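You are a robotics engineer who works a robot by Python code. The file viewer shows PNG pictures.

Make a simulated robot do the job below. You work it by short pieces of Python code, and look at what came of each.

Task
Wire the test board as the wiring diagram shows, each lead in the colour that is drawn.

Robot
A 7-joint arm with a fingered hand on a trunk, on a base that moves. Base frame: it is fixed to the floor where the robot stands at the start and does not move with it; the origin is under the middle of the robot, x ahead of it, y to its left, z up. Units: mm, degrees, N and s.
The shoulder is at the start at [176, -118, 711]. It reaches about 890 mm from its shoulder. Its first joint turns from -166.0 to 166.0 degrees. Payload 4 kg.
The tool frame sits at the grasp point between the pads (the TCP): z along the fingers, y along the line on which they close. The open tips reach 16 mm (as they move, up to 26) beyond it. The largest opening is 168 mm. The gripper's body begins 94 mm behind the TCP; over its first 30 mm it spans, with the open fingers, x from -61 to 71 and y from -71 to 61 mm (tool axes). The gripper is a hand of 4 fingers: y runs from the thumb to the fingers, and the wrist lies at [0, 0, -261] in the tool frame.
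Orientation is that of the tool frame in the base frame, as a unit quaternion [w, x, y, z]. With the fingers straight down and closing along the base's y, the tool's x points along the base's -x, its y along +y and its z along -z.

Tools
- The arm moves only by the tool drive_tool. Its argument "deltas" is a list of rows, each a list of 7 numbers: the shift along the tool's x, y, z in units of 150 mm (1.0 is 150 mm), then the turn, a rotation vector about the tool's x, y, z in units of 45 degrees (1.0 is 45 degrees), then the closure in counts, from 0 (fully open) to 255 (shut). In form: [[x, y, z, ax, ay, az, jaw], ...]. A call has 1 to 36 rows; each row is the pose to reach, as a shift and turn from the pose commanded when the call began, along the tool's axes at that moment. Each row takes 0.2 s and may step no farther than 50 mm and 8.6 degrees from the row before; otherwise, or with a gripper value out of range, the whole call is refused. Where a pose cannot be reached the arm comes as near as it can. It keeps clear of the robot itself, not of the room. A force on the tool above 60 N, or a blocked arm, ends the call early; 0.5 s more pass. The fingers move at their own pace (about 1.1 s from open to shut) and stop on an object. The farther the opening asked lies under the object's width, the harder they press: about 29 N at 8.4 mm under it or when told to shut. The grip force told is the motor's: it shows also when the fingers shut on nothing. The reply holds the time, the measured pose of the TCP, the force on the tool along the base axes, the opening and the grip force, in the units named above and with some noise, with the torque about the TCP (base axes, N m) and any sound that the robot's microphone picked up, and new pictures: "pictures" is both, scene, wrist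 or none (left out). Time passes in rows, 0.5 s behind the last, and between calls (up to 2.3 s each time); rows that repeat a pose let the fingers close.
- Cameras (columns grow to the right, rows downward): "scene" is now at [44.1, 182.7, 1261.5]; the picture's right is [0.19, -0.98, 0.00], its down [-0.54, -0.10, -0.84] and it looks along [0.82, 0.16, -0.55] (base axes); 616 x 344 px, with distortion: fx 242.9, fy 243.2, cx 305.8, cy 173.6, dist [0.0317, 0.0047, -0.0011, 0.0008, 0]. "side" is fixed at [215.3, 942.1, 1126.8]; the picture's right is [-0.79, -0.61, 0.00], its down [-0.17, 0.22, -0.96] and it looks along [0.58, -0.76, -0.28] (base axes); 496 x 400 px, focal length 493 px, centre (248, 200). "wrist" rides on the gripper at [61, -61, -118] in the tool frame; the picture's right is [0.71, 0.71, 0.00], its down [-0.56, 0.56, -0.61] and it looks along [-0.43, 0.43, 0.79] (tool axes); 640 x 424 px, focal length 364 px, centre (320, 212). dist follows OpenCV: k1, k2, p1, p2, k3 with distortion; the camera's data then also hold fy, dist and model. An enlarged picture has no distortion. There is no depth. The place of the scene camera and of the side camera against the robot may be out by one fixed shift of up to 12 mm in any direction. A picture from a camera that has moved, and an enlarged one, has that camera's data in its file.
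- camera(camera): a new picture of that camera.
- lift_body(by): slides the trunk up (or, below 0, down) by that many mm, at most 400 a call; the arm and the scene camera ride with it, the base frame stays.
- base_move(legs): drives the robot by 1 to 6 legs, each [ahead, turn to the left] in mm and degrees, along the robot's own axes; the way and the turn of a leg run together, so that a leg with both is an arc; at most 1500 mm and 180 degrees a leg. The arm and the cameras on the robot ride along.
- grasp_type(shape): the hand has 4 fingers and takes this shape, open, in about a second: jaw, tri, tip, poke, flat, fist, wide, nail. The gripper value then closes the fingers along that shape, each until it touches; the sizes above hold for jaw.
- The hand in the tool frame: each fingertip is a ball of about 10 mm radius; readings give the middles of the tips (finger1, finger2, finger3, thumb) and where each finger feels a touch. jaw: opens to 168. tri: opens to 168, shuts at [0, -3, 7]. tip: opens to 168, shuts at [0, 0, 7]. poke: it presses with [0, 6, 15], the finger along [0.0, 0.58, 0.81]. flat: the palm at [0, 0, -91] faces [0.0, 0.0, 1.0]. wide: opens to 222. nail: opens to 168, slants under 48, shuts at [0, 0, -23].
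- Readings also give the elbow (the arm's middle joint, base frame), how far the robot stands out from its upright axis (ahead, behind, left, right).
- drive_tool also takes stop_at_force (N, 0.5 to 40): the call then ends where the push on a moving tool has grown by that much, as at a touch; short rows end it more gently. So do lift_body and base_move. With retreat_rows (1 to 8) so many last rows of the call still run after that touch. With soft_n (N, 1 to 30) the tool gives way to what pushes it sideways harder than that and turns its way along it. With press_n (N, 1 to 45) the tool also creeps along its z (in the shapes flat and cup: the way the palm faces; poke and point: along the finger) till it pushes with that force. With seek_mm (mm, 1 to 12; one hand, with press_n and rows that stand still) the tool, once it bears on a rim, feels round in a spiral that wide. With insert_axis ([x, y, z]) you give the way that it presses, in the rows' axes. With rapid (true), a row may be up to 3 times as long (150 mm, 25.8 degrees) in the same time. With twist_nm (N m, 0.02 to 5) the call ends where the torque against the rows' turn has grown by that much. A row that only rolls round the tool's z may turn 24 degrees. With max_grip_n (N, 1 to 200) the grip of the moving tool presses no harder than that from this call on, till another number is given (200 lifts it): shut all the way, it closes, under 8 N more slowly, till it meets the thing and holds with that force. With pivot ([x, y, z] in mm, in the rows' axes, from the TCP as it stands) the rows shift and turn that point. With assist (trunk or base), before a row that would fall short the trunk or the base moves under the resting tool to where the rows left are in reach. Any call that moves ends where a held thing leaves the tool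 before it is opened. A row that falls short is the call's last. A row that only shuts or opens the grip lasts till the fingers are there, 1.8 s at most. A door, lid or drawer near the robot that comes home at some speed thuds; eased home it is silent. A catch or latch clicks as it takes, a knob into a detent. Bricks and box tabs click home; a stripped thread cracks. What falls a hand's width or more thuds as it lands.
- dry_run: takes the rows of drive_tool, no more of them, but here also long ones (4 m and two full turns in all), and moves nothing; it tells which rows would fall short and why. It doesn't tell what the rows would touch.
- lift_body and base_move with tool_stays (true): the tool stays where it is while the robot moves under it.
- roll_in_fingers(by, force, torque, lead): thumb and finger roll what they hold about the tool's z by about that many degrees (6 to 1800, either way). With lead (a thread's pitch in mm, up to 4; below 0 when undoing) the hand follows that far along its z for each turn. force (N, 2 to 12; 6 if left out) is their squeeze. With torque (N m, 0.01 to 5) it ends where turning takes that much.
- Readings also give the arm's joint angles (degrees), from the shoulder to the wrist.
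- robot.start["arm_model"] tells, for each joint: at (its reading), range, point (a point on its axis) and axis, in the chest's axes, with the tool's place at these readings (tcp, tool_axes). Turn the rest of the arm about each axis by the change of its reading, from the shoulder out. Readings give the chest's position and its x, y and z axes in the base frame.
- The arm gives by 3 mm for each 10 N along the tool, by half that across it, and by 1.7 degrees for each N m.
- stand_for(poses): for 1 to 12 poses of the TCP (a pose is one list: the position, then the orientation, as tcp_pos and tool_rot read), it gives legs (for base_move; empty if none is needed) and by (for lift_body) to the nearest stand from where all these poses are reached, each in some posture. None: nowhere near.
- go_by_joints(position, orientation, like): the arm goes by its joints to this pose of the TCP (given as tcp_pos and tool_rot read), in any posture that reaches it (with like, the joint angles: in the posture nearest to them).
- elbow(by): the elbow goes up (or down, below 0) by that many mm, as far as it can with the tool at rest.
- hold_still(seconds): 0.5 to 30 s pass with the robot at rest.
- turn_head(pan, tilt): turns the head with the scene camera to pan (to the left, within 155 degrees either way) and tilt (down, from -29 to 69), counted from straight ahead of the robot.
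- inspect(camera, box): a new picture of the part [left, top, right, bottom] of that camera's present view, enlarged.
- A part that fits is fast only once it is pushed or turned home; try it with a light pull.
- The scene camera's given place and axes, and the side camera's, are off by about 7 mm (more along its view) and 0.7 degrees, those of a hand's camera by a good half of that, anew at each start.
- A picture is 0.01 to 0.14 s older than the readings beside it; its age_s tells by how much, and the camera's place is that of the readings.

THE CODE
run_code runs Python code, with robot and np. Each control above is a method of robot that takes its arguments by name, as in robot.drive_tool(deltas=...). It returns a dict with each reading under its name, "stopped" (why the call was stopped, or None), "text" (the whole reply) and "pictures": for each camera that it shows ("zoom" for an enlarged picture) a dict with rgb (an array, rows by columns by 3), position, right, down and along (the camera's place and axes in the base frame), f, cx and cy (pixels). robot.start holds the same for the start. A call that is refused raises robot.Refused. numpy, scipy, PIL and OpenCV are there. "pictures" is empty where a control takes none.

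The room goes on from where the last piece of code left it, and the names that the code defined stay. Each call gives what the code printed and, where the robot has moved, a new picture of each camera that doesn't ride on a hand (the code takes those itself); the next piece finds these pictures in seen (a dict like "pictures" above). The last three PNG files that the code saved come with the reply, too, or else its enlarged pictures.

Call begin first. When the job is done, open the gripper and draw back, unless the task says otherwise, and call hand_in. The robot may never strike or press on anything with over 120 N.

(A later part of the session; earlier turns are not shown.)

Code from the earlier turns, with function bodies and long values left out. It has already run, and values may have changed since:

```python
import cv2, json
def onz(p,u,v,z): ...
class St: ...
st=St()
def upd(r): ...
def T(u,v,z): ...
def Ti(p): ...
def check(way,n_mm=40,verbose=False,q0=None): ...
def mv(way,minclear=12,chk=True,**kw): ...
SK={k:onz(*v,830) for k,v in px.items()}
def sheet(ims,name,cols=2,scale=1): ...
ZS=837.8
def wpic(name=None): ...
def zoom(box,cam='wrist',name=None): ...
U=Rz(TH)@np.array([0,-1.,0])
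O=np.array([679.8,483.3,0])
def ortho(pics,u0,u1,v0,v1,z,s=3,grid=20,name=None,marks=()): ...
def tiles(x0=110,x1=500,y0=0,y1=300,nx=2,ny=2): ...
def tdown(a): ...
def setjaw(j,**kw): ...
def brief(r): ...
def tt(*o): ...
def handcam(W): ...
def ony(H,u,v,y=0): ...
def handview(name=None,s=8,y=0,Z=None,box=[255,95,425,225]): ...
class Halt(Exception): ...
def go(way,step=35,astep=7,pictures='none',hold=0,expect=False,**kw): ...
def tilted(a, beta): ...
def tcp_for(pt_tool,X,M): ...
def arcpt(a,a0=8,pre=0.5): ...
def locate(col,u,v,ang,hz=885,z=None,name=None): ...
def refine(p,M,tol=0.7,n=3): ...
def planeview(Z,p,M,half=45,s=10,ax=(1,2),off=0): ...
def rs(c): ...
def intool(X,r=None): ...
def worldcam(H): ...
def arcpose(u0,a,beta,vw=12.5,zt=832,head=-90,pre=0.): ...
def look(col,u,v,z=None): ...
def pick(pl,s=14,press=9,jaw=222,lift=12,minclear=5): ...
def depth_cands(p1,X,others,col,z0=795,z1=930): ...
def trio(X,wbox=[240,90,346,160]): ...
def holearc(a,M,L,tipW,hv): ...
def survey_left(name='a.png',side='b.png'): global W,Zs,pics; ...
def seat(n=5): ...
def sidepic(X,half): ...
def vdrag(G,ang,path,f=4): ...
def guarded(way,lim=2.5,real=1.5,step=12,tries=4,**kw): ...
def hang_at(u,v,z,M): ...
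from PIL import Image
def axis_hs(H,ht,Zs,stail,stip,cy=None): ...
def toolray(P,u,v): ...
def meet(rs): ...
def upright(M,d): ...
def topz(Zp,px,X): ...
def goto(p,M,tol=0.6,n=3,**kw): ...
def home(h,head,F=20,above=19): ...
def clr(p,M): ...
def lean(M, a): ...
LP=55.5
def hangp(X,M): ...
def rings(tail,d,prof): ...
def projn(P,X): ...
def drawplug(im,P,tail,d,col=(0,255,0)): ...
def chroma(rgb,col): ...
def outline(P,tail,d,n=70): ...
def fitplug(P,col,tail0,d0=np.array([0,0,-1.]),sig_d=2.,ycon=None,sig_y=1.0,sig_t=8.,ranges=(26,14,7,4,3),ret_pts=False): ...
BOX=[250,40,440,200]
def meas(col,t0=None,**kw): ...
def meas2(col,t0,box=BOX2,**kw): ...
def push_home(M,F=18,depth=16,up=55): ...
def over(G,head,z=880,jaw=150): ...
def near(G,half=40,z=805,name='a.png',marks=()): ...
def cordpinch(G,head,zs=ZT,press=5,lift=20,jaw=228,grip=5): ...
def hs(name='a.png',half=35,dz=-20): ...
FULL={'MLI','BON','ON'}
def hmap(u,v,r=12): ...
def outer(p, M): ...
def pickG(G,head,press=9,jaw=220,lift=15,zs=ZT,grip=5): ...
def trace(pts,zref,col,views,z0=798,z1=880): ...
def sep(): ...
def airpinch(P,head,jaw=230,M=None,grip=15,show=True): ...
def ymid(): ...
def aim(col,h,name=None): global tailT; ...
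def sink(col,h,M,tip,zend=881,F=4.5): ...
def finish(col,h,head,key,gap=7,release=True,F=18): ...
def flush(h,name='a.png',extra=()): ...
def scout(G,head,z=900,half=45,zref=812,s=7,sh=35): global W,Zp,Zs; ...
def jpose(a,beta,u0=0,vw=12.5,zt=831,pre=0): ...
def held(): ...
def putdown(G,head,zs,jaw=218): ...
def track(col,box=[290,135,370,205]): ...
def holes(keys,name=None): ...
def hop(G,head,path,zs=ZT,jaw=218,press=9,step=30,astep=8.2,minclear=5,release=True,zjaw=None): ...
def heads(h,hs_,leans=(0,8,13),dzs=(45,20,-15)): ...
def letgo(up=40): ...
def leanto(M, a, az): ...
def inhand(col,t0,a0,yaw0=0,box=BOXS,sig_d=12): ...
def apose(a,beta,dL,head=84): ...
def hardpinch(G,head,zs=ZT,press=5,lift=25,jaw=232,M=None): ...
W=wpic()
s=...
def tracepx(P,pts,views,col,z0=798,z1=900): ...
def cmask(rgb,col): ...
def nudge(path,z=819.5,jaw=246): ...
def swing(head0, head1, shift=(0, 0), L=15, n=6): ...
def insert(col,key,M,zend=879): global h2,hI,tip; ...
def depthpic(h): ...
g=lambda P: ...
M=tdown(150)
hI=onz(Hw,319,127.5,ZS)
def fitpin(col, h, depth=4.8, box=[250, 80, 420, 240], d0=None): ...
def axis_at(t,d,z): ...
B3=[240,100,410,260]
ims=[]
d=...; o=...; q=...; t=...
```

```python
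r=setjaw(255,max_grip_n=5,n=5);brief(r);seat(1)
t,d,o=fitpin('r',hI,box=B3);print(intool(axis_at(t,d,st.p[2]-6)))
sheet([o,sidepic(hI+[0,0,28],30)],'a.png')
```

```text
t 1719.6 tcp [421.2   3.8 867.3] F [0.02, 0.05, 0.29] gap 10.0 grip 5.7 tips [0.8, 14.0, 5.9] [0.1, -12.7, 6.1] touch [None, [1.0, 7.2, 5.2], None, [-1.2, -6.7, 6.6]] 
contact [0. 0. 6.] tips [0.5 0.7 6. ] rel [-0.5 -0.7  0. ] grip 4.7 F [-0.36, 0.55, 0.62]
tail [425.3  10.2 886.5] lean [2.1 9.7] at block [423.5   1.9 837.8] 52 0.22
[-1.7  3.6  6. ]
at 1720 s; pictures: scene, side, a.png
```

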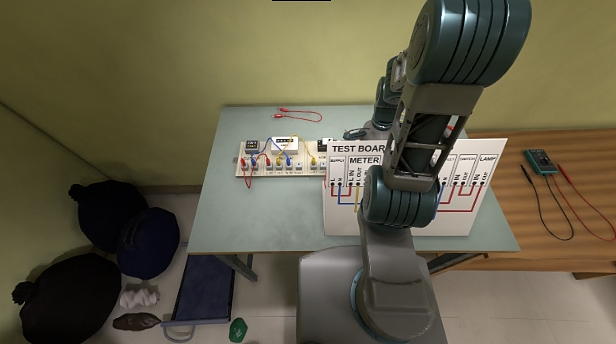

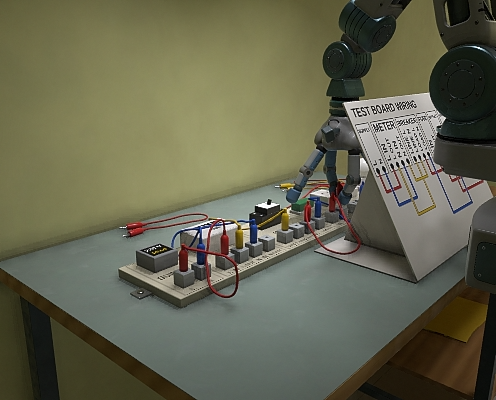

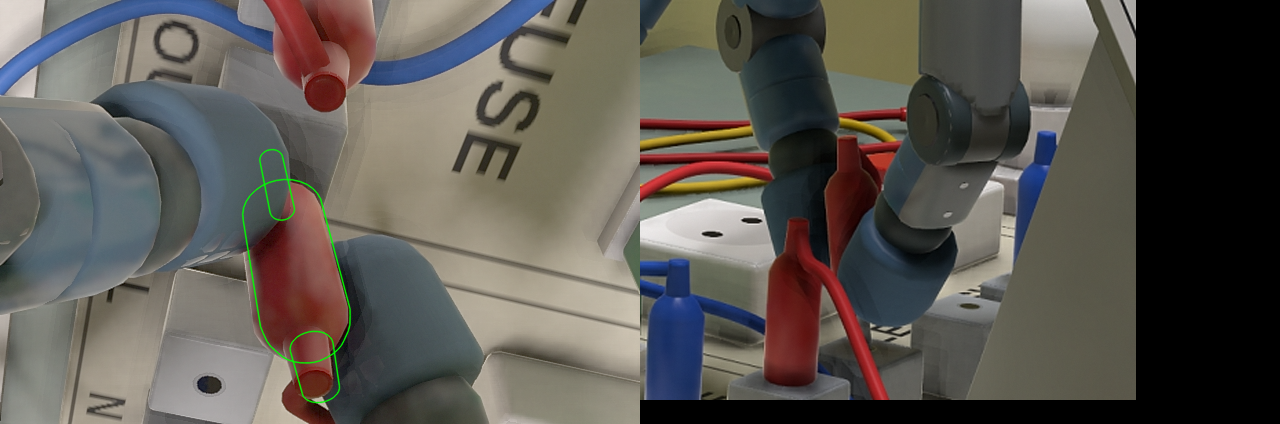

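```python
p=tcp_for([0,0.3,6],T(422.0,0.9,860.0),M);goto(p,M,step=1,tol=0.6,n=2);brief(st.r)
Z1=sidepic(hI+[0,0,28],30)
push_home(M,F=18,depth=24);FULL.add('FO')
Z2=zoom(B3)
mv([(st.p+[0,0,55],M)],step=8,hold=1,minclear=5);flush(hI,extra=[Z1,Z2])
```

```text
t 1722.6 tcp [421.3   0.4 866.1] F [0.3, 0.1, 1.0] gap 9.9 grip 5.3 tips [0.8, 14.0, 5.9] [0.1, -12.7, 6.1] touch [None, [1.0, 7.8, 5.8], None, [-0.9, -6.0, 6.9]] 
contact [0.3 0.9 5.4] tips [0.2 0.2 5.1] rel [0.1 0.6 0.3] grip 25.7 F [0.49, 0.15, 0.35]
t 1729.5 tcp [423.4   0.3 855. ] F [-1.3, 1.0, 1.3] gap 11.5 grip 26.0 tips [0.0, 11.7, 5.5] [-0.1, -12.7, 4.9] touch [None, [1.1, 5.8, 4.5], None, [-1.4, -5.5, 5.1]] 
went 10.7 stopped
clearance now (18, 'palm-card')
at 1733 s; pictures: scene, side, a.png
```

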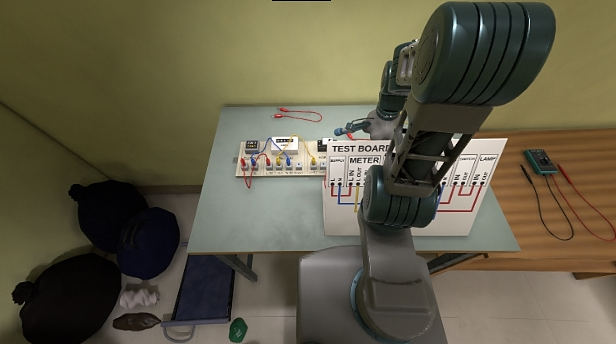

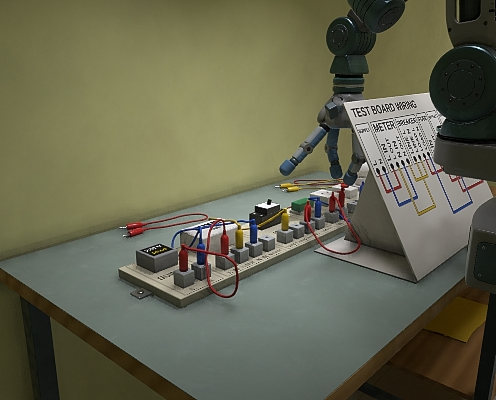

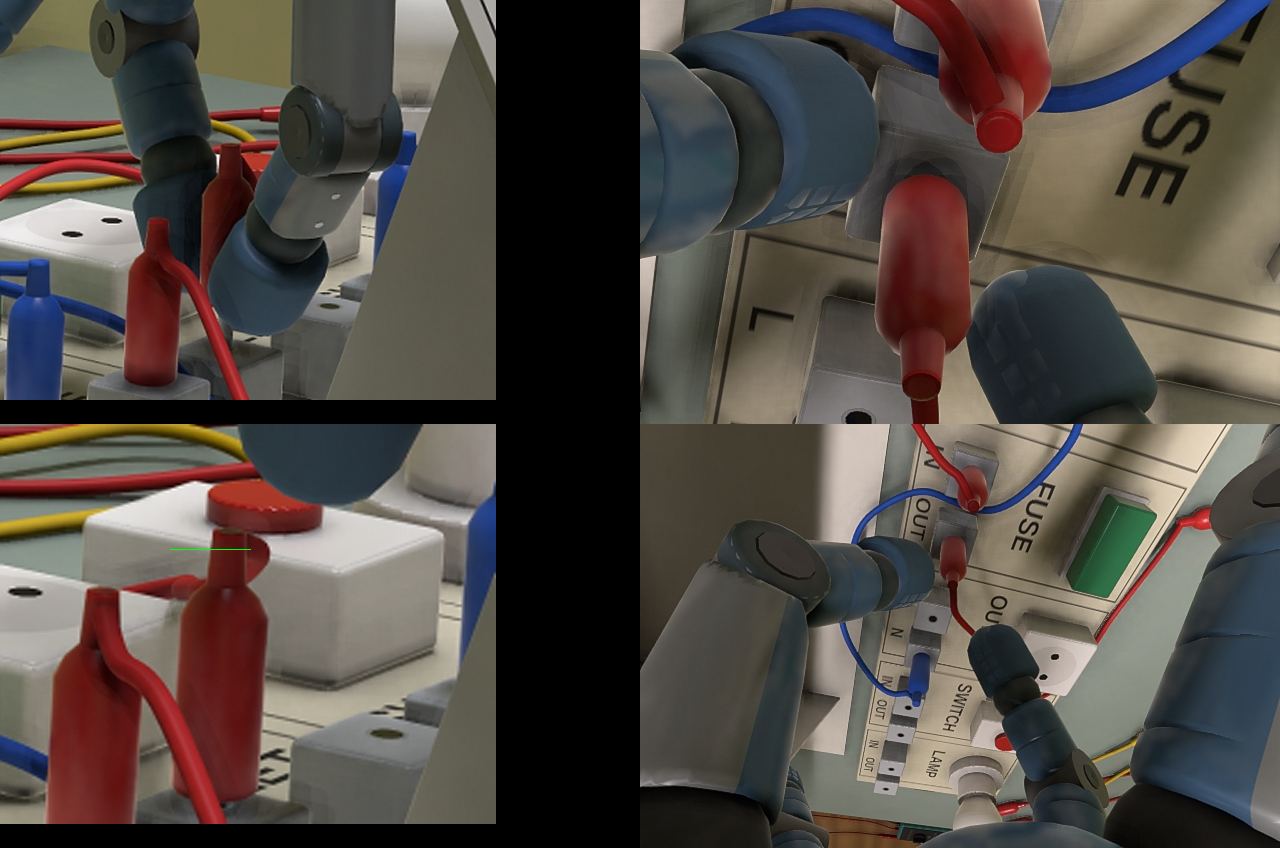

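```python
p=tcp_for([0,0.5,6],hI+[0,0,22],M);guarded([(p+[0,0,6],M)],step=6,minclear=5)
o1=finish('r',hI,150,'FO',gap=4,release=False);flush(hI,extra=[o1])
```

```text
outer [[-9, -11, 32], [59, 50, 41]]
tail [423.8   0.7 880. ] dir [0.002, -0.013] axis at pinch (tool) [-0.1  1.5  6. ] 65 0.09
contact [0.2 1.  6.2] tips [-0.3  0.7  5.7] rel [0.5 0.3 0.5] grip 26.1 F [-0.01, -0.03, 0.14]
t 1744.1 tcp [422.    0.3 863.4] F [-0.4, 1.1, 2.7] gap 8.5 grip 26.5 tips [-0.1, 12.6, 6.1] [-0.5, -11.2, 5.2] touch [None, [-0.2, 6.5, 6.0], None, [0.2, -4.8, 5.9]] 
went 2.7 stopped
clearance now (19, 'palm-card')
at 1748 s; pictures: scene, side, a.png
```

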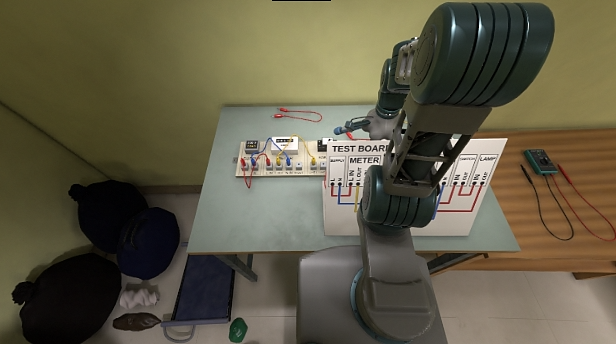

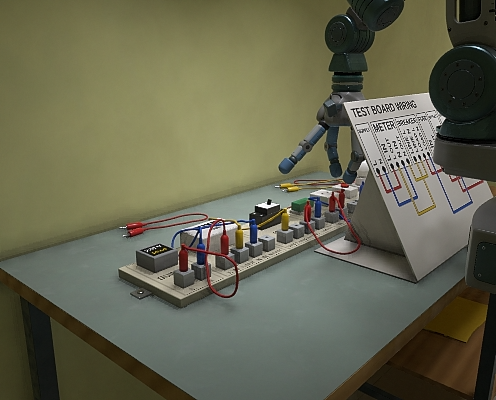

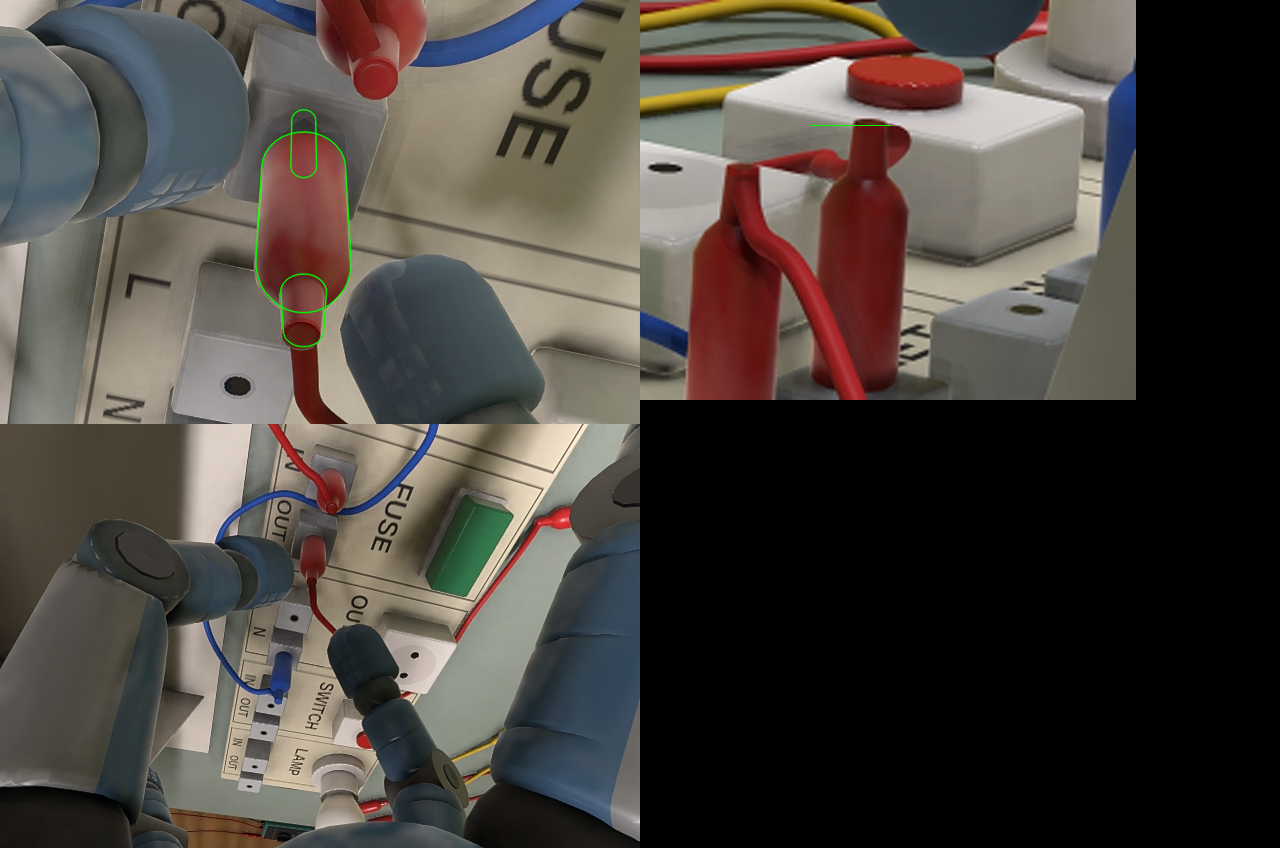

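```python
mv([(T(425,30,950),M,205),(T(420,130,955),tdown(165),170)],hold=2)
P=tiles(200,520,0,300,2,2)
ortho(P,320,600,40,240,806.3,s=4,name='a.png');sheet([P[0],sidepic(T(440,110,830),70)],'b.png')
```

```text
at 1750 s; pictures: scene, side, a.png, b.png
```

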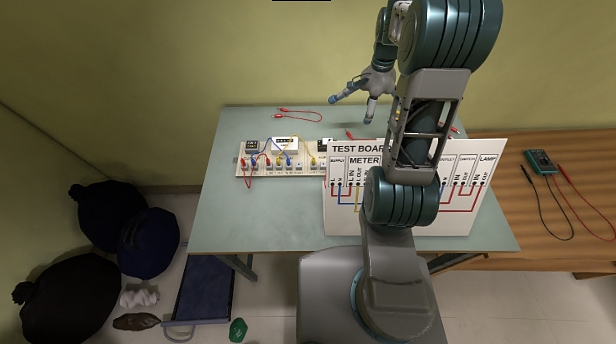

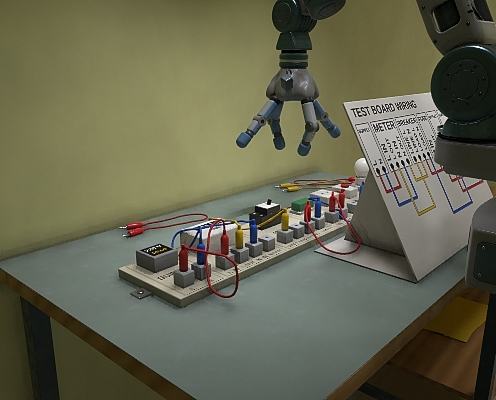

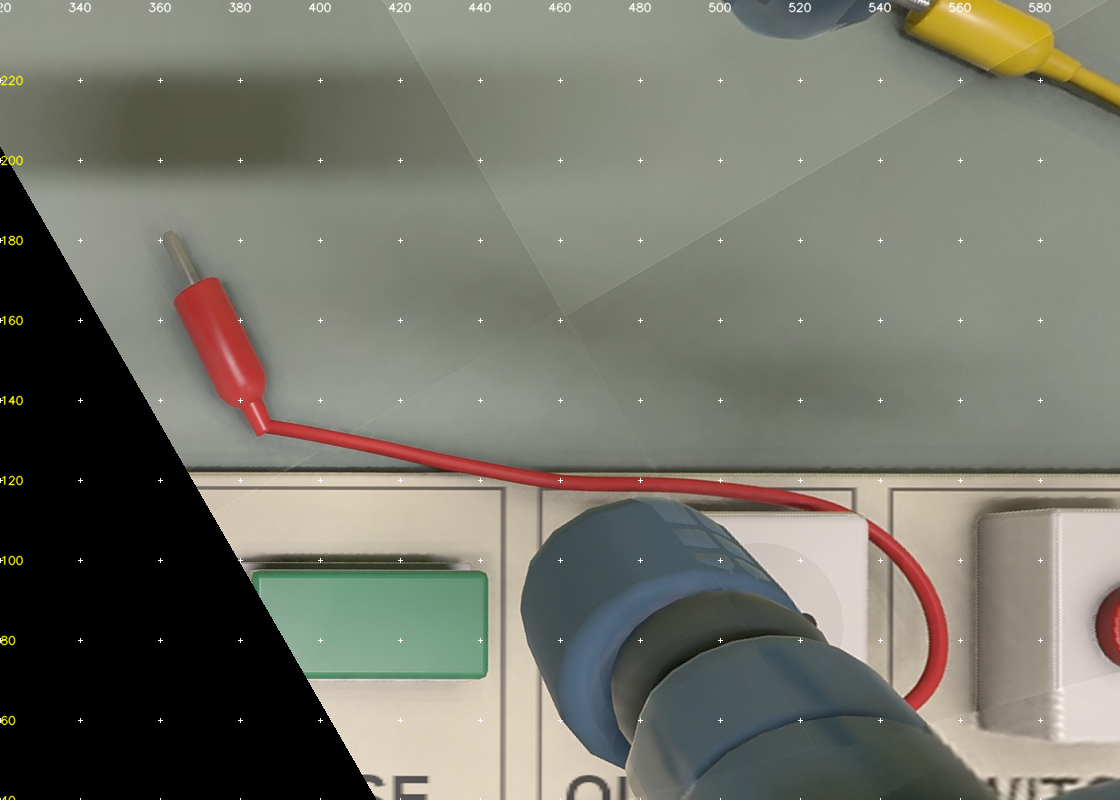

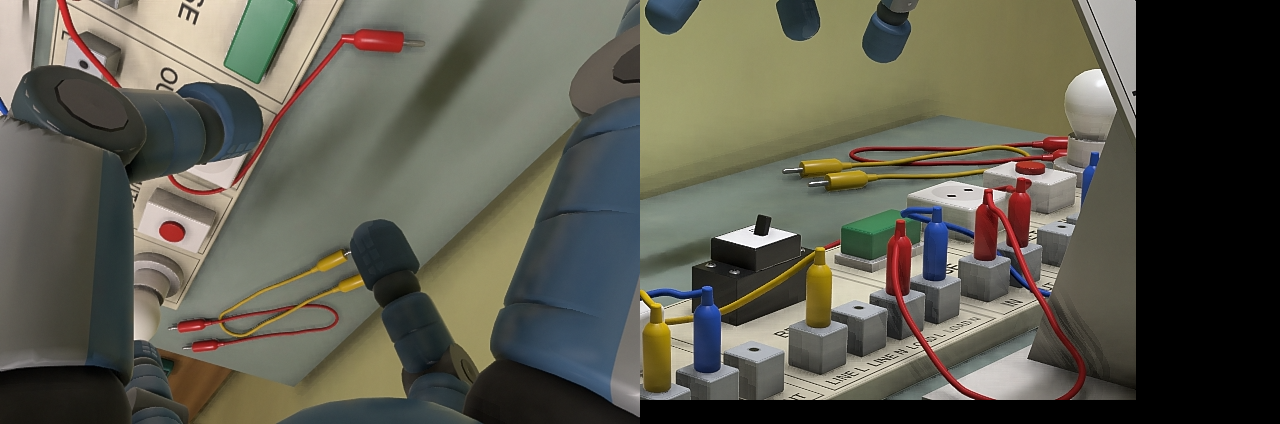

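```python
def bodydrag(G,head,path,beta=0,f=3):
    M=tilted(head,beta);P_=lambda u,v,z,Mm:tcp_for([0,0,7],T(u,v,z),Mm)
    for u,v,a in [(*G,head)]+list(path):
        Mm=tilted(a,beta);o=outer(P_(u,v,818,Mm),Mm);print(o[0][0],o[1][0],end=' | ');assert min(o[0][0],o[1][0])>=3
    mv([(P_(*G,880,M),M,246),(P_(*G,836,M),M,246)],hold=1,max_grip_n=200,minclear=5);refine(P_(*G,836,M),M,1,2)
    r=go([(P_(*G,812,M),M)],step=3,stop_at_force=2,expect=True);brief(r)
    z=(st.p+st.R@np.array([0,0,7]))[2]
    r=go([(P_(u,v,z,tilted(a,beta)),tilted(a,beta)) for u,v,a in path],step=5,astep=4,press_n=f);brief(r)
    r=go([(st.p+[0,0,50],None)],step=15)
bodydrag((373.5,156),117,[(378,185,120),(392,224,130)],beta=8)
M=tdown(160);mv([(T(415,197,880),M,215)],hold=2)
scout((405,205),160,half=50,zref=806.3,s=7,sh=35);Image.fromarray(W['rgb']).save('b.png')
```

```text
10 32 | 10 5 | 10 44 | t 1756.0 tcp [373.3 156.9 821.5] F [0.4, -0.2, 2.6] gap 5.4 grip 0.0 tips [0.2, 11.5, 7.3] [-0.3, -11.7, 7.0] touch [None, [1.1, 6.5, 12.7], None, [1.6, -4.8, 12.1]] 
t 1759.4 tcp [392.  223.5 819.2] F [-2.2, 0.5, 3.9] gap 5.3 grip 0.1 tips [0.6, 13.1, 7.5] [0.2, -13.3, 7.0] touch [None, [0.8, 5.6, 10.2], None, [-0.3, -6.6, 11.1]]
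at 1762 s; pictures: scene, side, a.png, b.png
```

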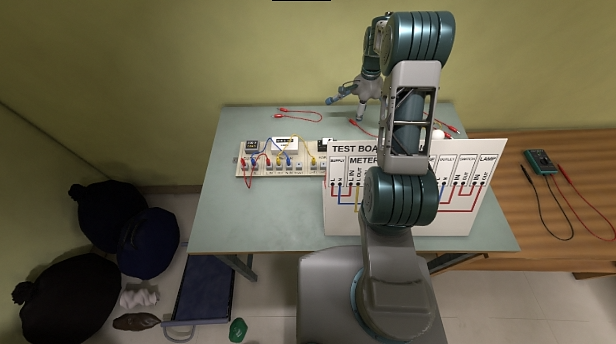

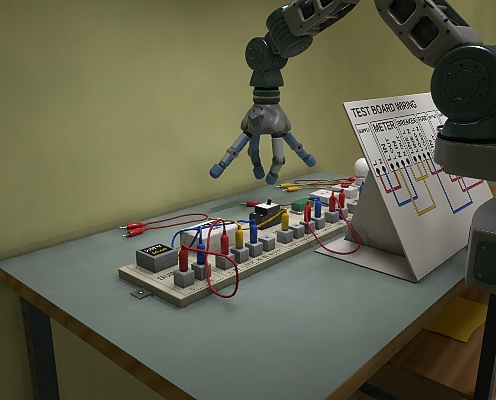

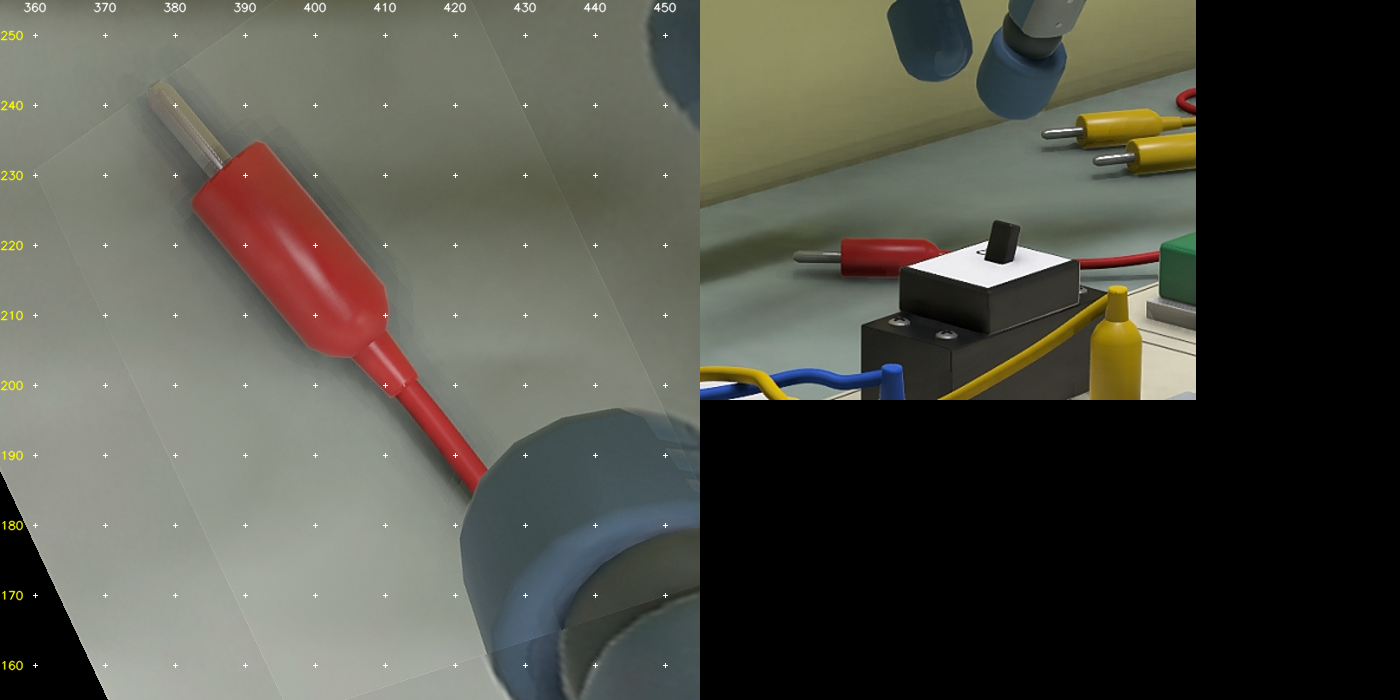

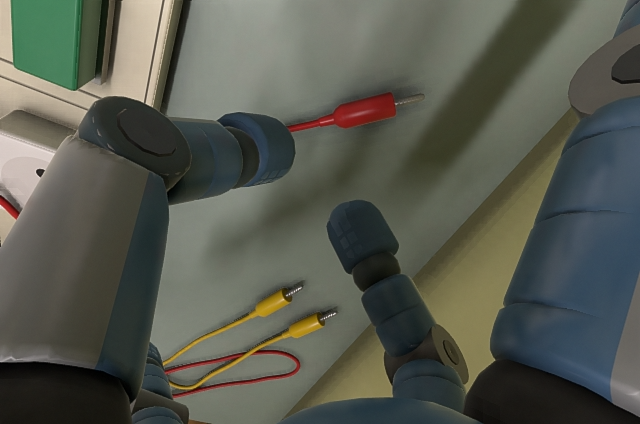

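```python
Z0=hardpinch((419.1,192.0),148,lift=6)
M=swing(148,172,(2,2),L=13)
H,im1=handview()
r=go([(T(418,200,845),M),(T(405,212,874),M)],step=6,hold=4);brief(r);print(sep())
H,im=handview();Zs=sidepic(st.p-[0,0,15],35);sheet([Z0,im1,im,Zs],'a.png')
```

```text
outer [[20, 11, 2], [11, 11, 2]]
t 1768.3 tcp [418.4 192.1 817.8] F [-0.4, 0.1, -0.1] gap 15.1 grip 0.0 tips [-0.1, 17.1, 5.9] [-0.4, -16.5, 6.8] touch [None, None, None, [0.4, -16.6, 18.5]] 
t 1771.5 tcp [418.6 190.8 812.7] F [-0.75, -0.11, 4.87] gap 13.8 grip 28.1 tips [0.1, 4.9, 0.8] [-0.5, -7.3, 2.3] touch [[97.9, 0.7, 12.7], None, [-99.1, 0.6, 13.7], None] 
t 1772.3 tcp [418.6 190.8 812.7] F [-0.4, -0.68, 5.19] gap 13.8 grip 29.3 tips [0.1, 4.9, 0.8] [-0.5, -7.3, 2.3] touch [[98.0, -0.3, 13.1], None, [-98.7, 1.1, 13.2], None] 
t 1772.9 tcp [418.6 192.1 816.6] F [0.1, -0.3, -0.7] gap 13.7 grip 29.0 tips [0.1, 4.9, 0.8] [-0.5, -7.3, 2.3] touch None 
sep 12.2
t 1774.5 tcp [422.9 198.7 816.7] F [0.5, -0.2, -0.5] gap 13.7 grip 29.0 tips [0.1, 4.9, 0.8] [-0.5, -7.3, 2.3] touch None 
t 1777.6 tcp [404.5 213.4 874. ] F [-0.02, 0.06, -0.01] gap 13.7 grip 28.5 tips [0.1, 4.9, 0.8] [-0.5, -7.3, 2.3] touch None 
12.2
at 1778 s; pictures: scene, side, a.png
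```

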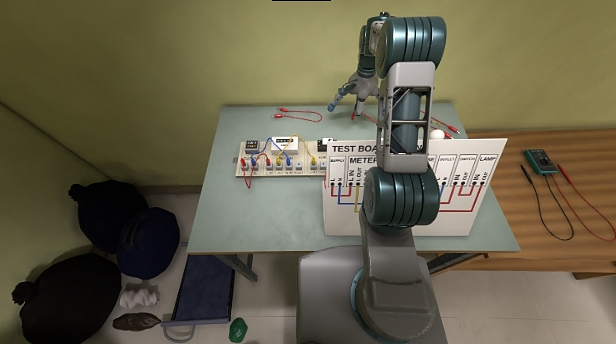

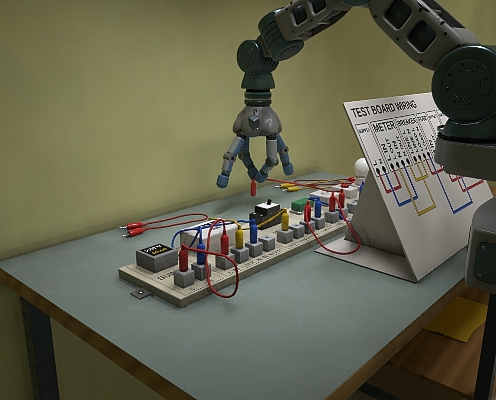

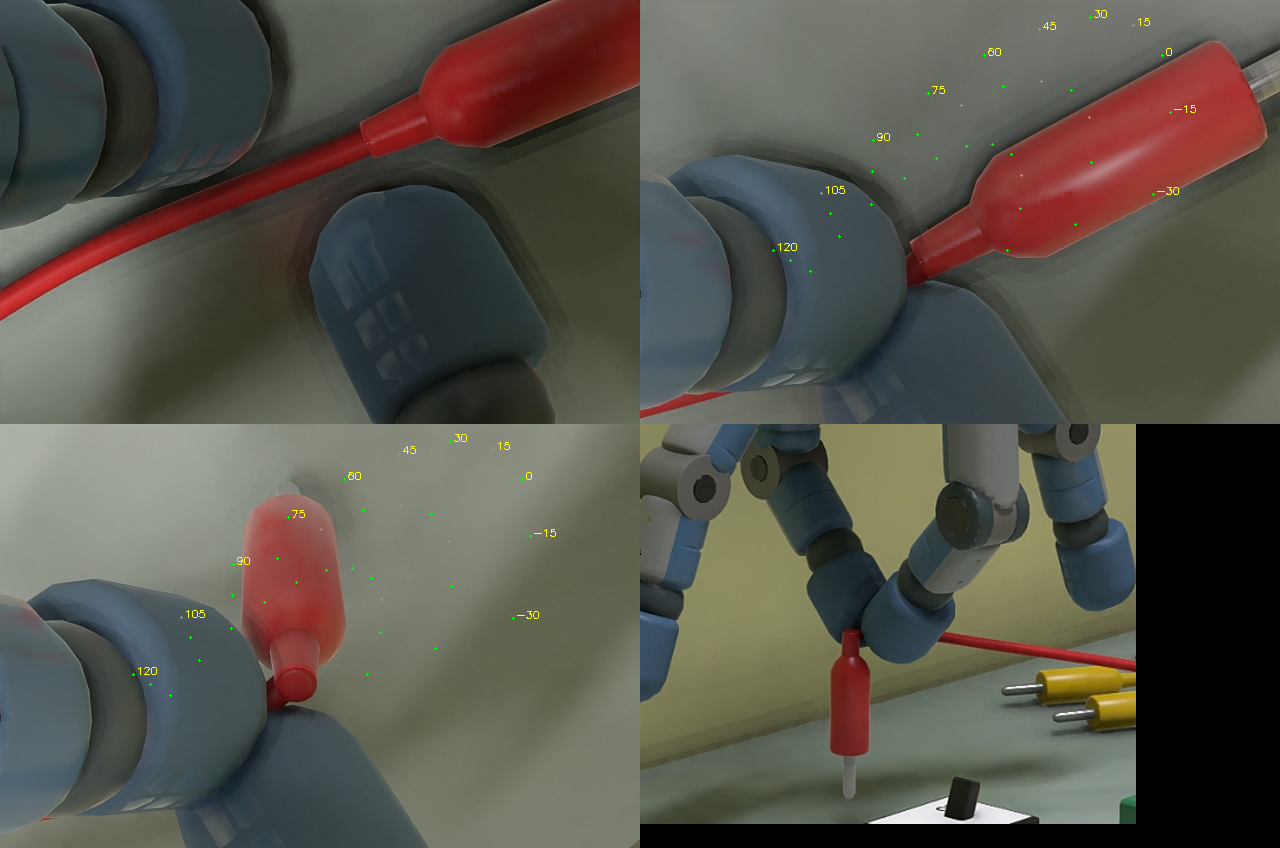

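```python
tailT=ony(H,296,259,ymid()+0.3);print(tailT)
h=SK['WI']-2*U;M=lean(tdown(326),10);p1=hangp(h+[0,0,48],M)
way1=[(T(430,190,950),tdown(172)),(T(470,150,1030),tdown(230)),(T(500,130,1030),tdown(290)),(T(520,110,1010),tdown(322))]
way2=[(T(545,50,965),M),(p1,M)]
print(check(way1+way2+[(hangp(h+[0,0,-15],M),M)]))
for hd in (320,326,332): print(hd,[clr(h+[0,0,z],tdown(hd)) for z in (20,35,55,75)],outer(h+[0,0,20],tdown(hd)))
```

```text
[12.2 -0.9  4.6]
{'clear': (34, 'outer-fin'), 'err': np.float64(0.0), 'lim': 14, 'q': [39.0, -31.0, 21.0, 117.0, 2.0, 51.0, -156.0]}
320 [(15, 'outer-fin'), (17, 'outer-fin'), (20, 'palm-card'), (17, 'palm-card')] [[57, 48, 39], [17, 8, -1]]
326 [(24, 'outer-fin'), (27, 'outer-fin'), (20, 'palm-card'), (17, 'palm-card')] [[57, 48, 39], [24, 8, 1]]
332 [(32, 'neck-card'), (27, 'palm-card'), (20, 'palm-card'), (17, 'palm-card')] [[57, 48, 39], [48, 16, 30]]
at 1778 s; pictures: none, as the robot has not moved
```

```python
M=lean(tdown(330),8);p1=hangp(h+[0,0,48],M)
mv(way1,step=14,astep=6,hold=1);brief(st.r);assert st.r['grip_force']>22
mv([(T(545,50,965),M),(p1,M)],step=10,astep=4,hold=4);brief(st.r)
sheet([zoom(BOX),wpic(),sidepic(T(480,40,890),80)],'a.png')
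```

```text
t 1784.8 tcp [ 520.2  108.8 1009.8] F [-0.6, -0.1, 0.1] gap 13.7 grip 28.8 tips [0.1, 4.9, 0.8] [-0.5, -7.3, 2.3] touch None 
t 1788.4 tcp [548.7   7.  943.5] F [0.46, -0.18, 0.02] gap 13.7 grip 28.8 tips [0.1, 4.9, 0.8] [-0.5, -7.3, 2.3] touch None
at 1789 s; pictures: scene, side, a.png
```

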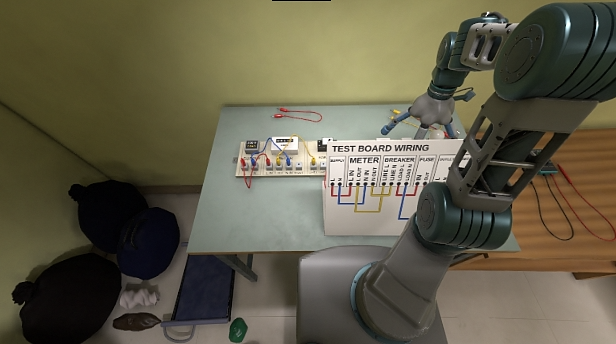

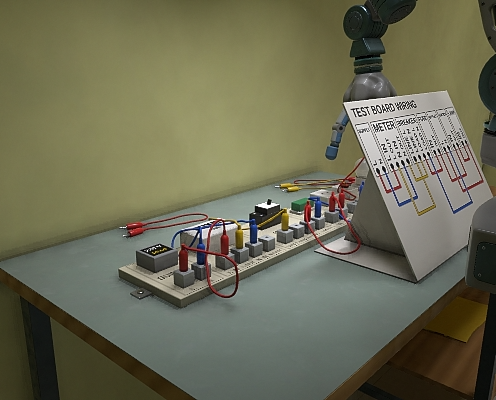

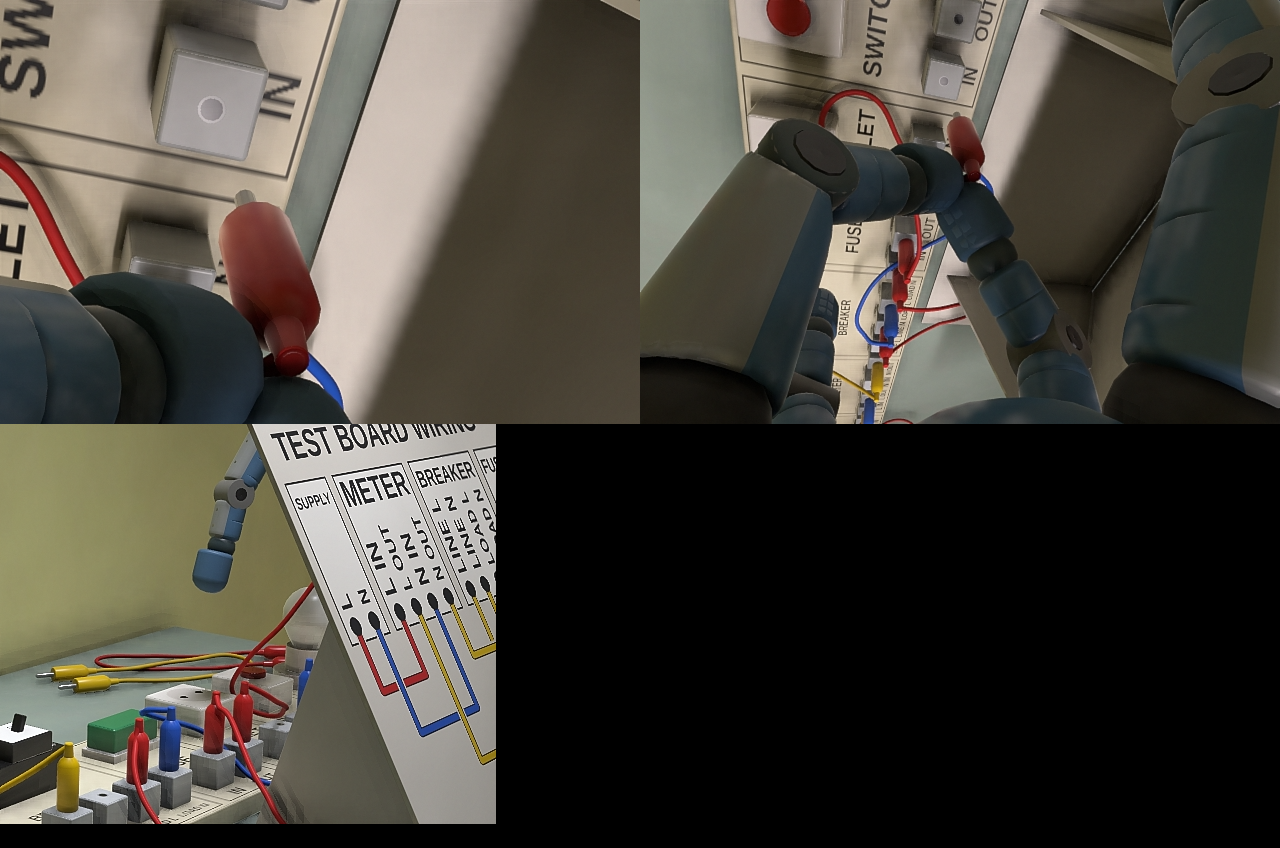

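```python
p=hangp(h+[0,0,18],M);mv([(p,M)],step=8,hold=4);brief(st.r)
tip,h2,o=aim('r',h);Zh=zoom(BOX);sheet([o,g(Zh),wpic()],'a.png')
```

```text
t 1790.4 tcp [546.4   4.5 915.7] F [-0.28, -0.03, -0.03] gap 13.7 grip 29.3 tips [0.1, 4.9, 0.8] [-0.5, -7.3, 2.3] touch None 
tail [12.4  0.   4.6] dir [-0.014, -0.002] tip [556.4  -2.4 856.5] 61 0.08 hole None
at 1790 s; pictures: scene, side, a.png
```

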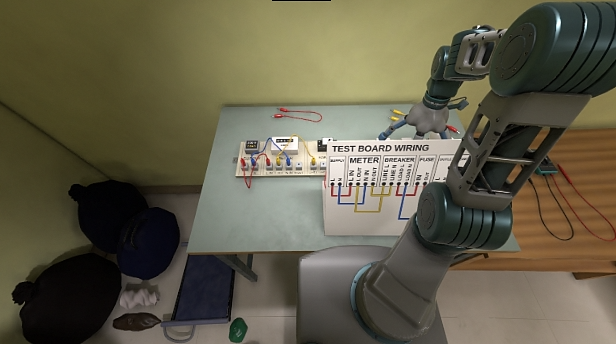

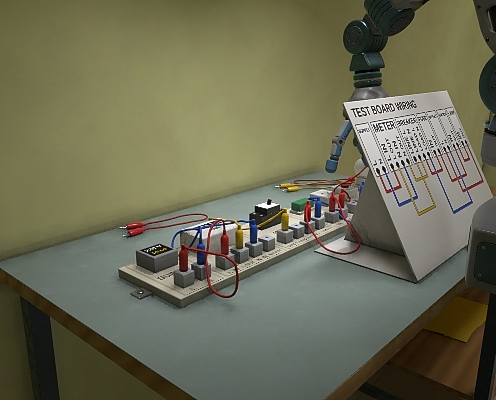

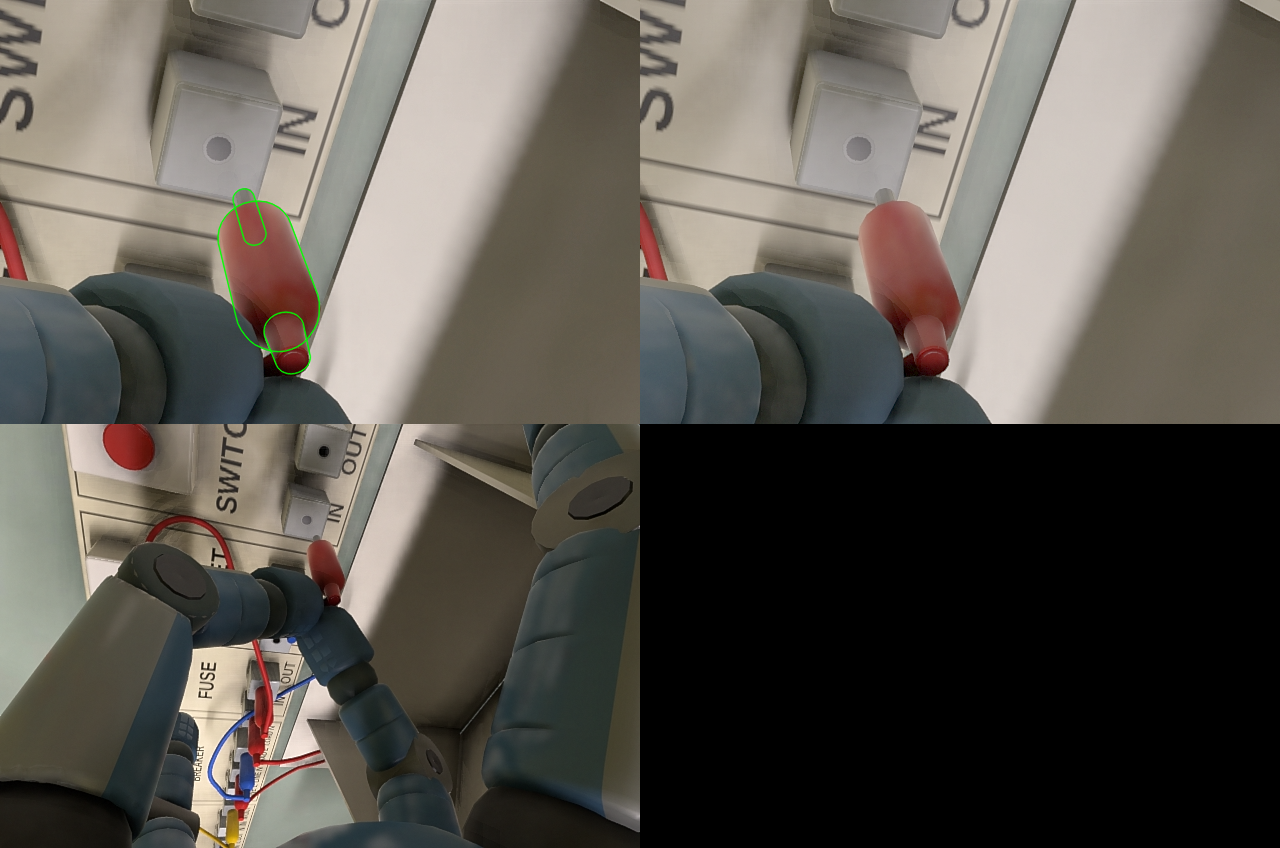

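```python
Hw=worldcam(handcam(Zh));hI=onz(Hw,218.5,148.5,ZS);print(Ti(hI))
def sink(col,h,M,tip,zend=None,F=4.5):
    goto(st.p+(h+[0,0,4]-tip),M,step=5);upd(robot.hold_still(seconds=0.8))
    tip,_,o1=aim(col,h);e=h-tip;e[2]=0;p=st.p+e;top=st.p[2]-(tip[2]-h[2])
    if np.linalg.norm(e)>0.6: goto(p,M)
    r=go([(np.r_[p[:2],top-5.5],M)],step=1.2,hold=1);brief(r)
    Z1=zoom(BOX);xh=M[:,0].copy();xh[2]=0
    p2=p+xh*max(0,tailT[0]-10.5);p2[2]=top-22
    try: r=go([(p2,M)],step=1.3,hold=2,stop_at_force=F,expect=True);brief(r);print(r['stopped'])
    except Halt as ex: print('HALT',ex)
    return [o1,Z1,zoom(BOX)]
ims=sink('r',hI,M,tip)
t,d,o=fitpin('r',hI,depth=7,box=BOX);sheet(ims+[o],'a.png')
```

```text
[557.5   0.6 837.8]
tail [12.5 -0.1  4.3] dir [-0.01, -0.004] tip [559.1  -1.1 842.4] 60 0.09 hole None
t 1799.0 tcp [547.7   6.7 891.7] F [-0.7, 0.3, 1.5] gap 13.7 grip 28.5 tips [0.1, 4.9, 0.8] [-0.5, -7.3, 2.3] touch None 
t 1801.5 tcp [547.7   6.5 879.9] F [0.6, 0.5, 0.9] gap 0.0 grip 26.3 tips [-0.3, 8.1, 8.2] [-0.3, -6.5, 8.0] touch None 
HALT stopped in row 10: the held thing left the tool; the commanded pose is now the measured one
tail [560.5  -1.9 886.2] lean [ 2.9 -3.2] at block [558.    0.8 837.8] 55 0.07
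at 1801 s; pictures: scene, side, a.png
```

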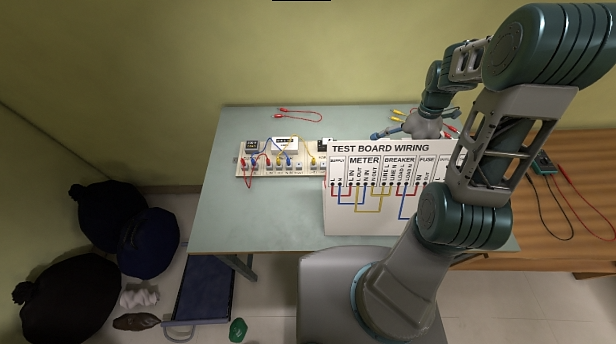

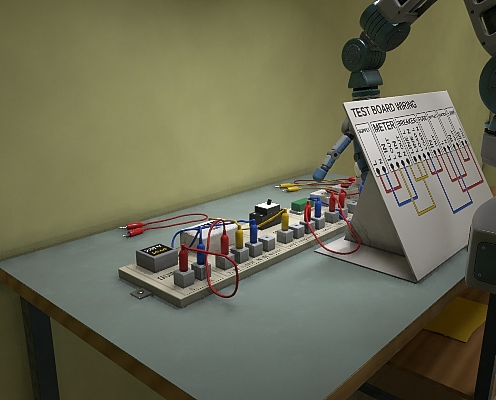

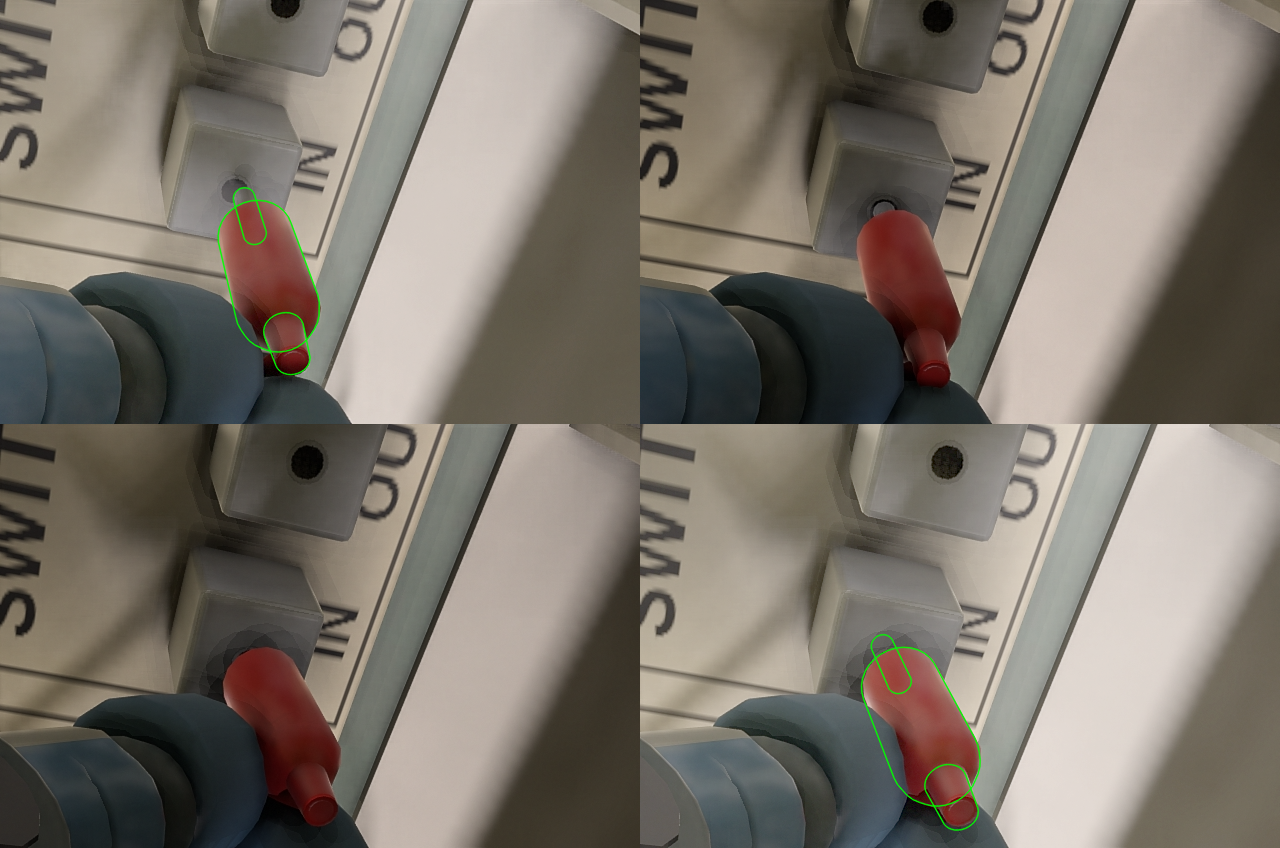

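```python
def regrip(col,h,head,gap,release=True):
    global M
    M=tdown(head);zc=ZS+gap+19.5;p=tcp_for([0,0.5,6],np.r_[h[:2],zc],M);print('outer',outer(p-[0,0,gap+2],M))
    if release: setjaw(213,max_grip_n=200,n=2)
    mv([(p+[0,0,3],M),(p,M)],step=4,astep=3,hold=1,minclear=5);ims=[]
    for jaw in (213,224):
        if st.jaw!=jaw: setjaw(jaw,n=3)
        for k in range(3):
            t,d,o=fitpin(col,h,depth=16-gap,box=B3);e=intool(axis_at(t,d,st.p[2]-6))-[-0.4,0.5,6];print('  err',e[:2])
            if np.linalg.norm(e[:2])>7: sheet([o],'a.png');raise Halt('fit off')
            if abs(e[0])<1.0 and abs(e[1])<1.6 or k==2: break
            goto(np.r_[(st.p+st.R@np.r_[e[:2],0])[:2],p[2]],M,step=2,tol=0.8,n=1)
        ims.append(o)
    if abs(e[0])>1.8: sheet(ims,'a.png');raise Halt('not centred')
    r=setjaw(255,max_grip_n=5,n=5);brief(r);s=seat(1);ims.append(zoom(B3))
    if s is None or abs((s[0]-s[1])[0])>2.2: sheet(ims,'a.png');raise Halt('bad seat')
    return ims,s
def home(h,key,gap,s,ims=()):
    c=st.p+st.R@s[0];e=h-c;e[2]=0;print('offset',Ti(O+e))
    if np.linalg.norm(e)>1.2: goto(st.p+e*0.8,M,step=1,tol=0.7,n=1)
    push_home(M,F=18,depth=gap+14);FULL.add(key);Z2=zoom(B3)
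    mv([(st.p+[0,0,52],M)],step=8,hold=1,minclear=5);sheet(list(ims)+[Z2,zoom(BOX),wpic()],'a.png')
ims,s=regrip('r',hI,332,8.5);home(hI,'WI',8.5,s,ims)
```

```text
outer [[61, 52, 43], [51, 18, 33]]
tail [557.8  -2.1 885.1] lean [ 1.9 -2.7] at block [556.2   0.2 837.8] 68 0.14
  err [2.3 1. ]
tail [561.5  -0.6 885.8] lean [ 4.7 -1.3] at block [557.5   0.5 837.8] 65 0.12
  err [ 1.7 -3.1]
tail [560.2  -1.8 885.8] lean [ 3.2 -2.6] at block [557.5   0.4 837.8] 65 0.12
  err [-0.9  1.8]
tail [559.    2.2 885.5] lean [1.5 2.1] at block [557.7   0.5 837.8] 50 0.08
  err [-2.6 -0.1]
t 1809.0 tcp [559.9   2.5 871. ] F [0.4, 0.1, -0.8] gap 19.3 grip 0.0 tips [-0.3, 20.2, 7.1] [0.5, -18.8, 7.6] touch None 
Traceback (most recent call last):
  File "code313", line 23, in <module>
    ims,s=regrip('r',hI,332,8.5);home(hI,'WI',8.5,s,ims)
          ~~~~~~^^^^^^^^^^^^^^^^
  File "code313", line 12, in regrip
    goto(np.r_[(st.p+st.R@np.r_[e[:2],0])[:2],p[2]],M,step=2,tol=0.8,n=1)
    ~~~~^^^^^^^^^^^^^^^^^^^^^^^^^^^^^^^^^^^^^^^^^^^^^^^^^^^^^^^^^^^^^^^^^
  File "code133", line 6, in goto
    go([(p,M)],hold=1,**kw);return refine(p,M,tol,n)
    ~~^^^^^^^^^^^^^^^^^^^^^
  File "code34", line 9, in go
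    if not(expect and 'as much as was asked' in r['stopped']): brief(r);raise Halt(r['stopped'])
                                                                        ^^^^^^^^^^^^^^^^^^^^^^^^
Halt: stopped in row 3: the held thing left the tool; the commanded pose is now the measured one
at 1809 s; pictures: scene, side, 2318_zoom.png, 2321_zoom.png, 2323_zoom.png
```

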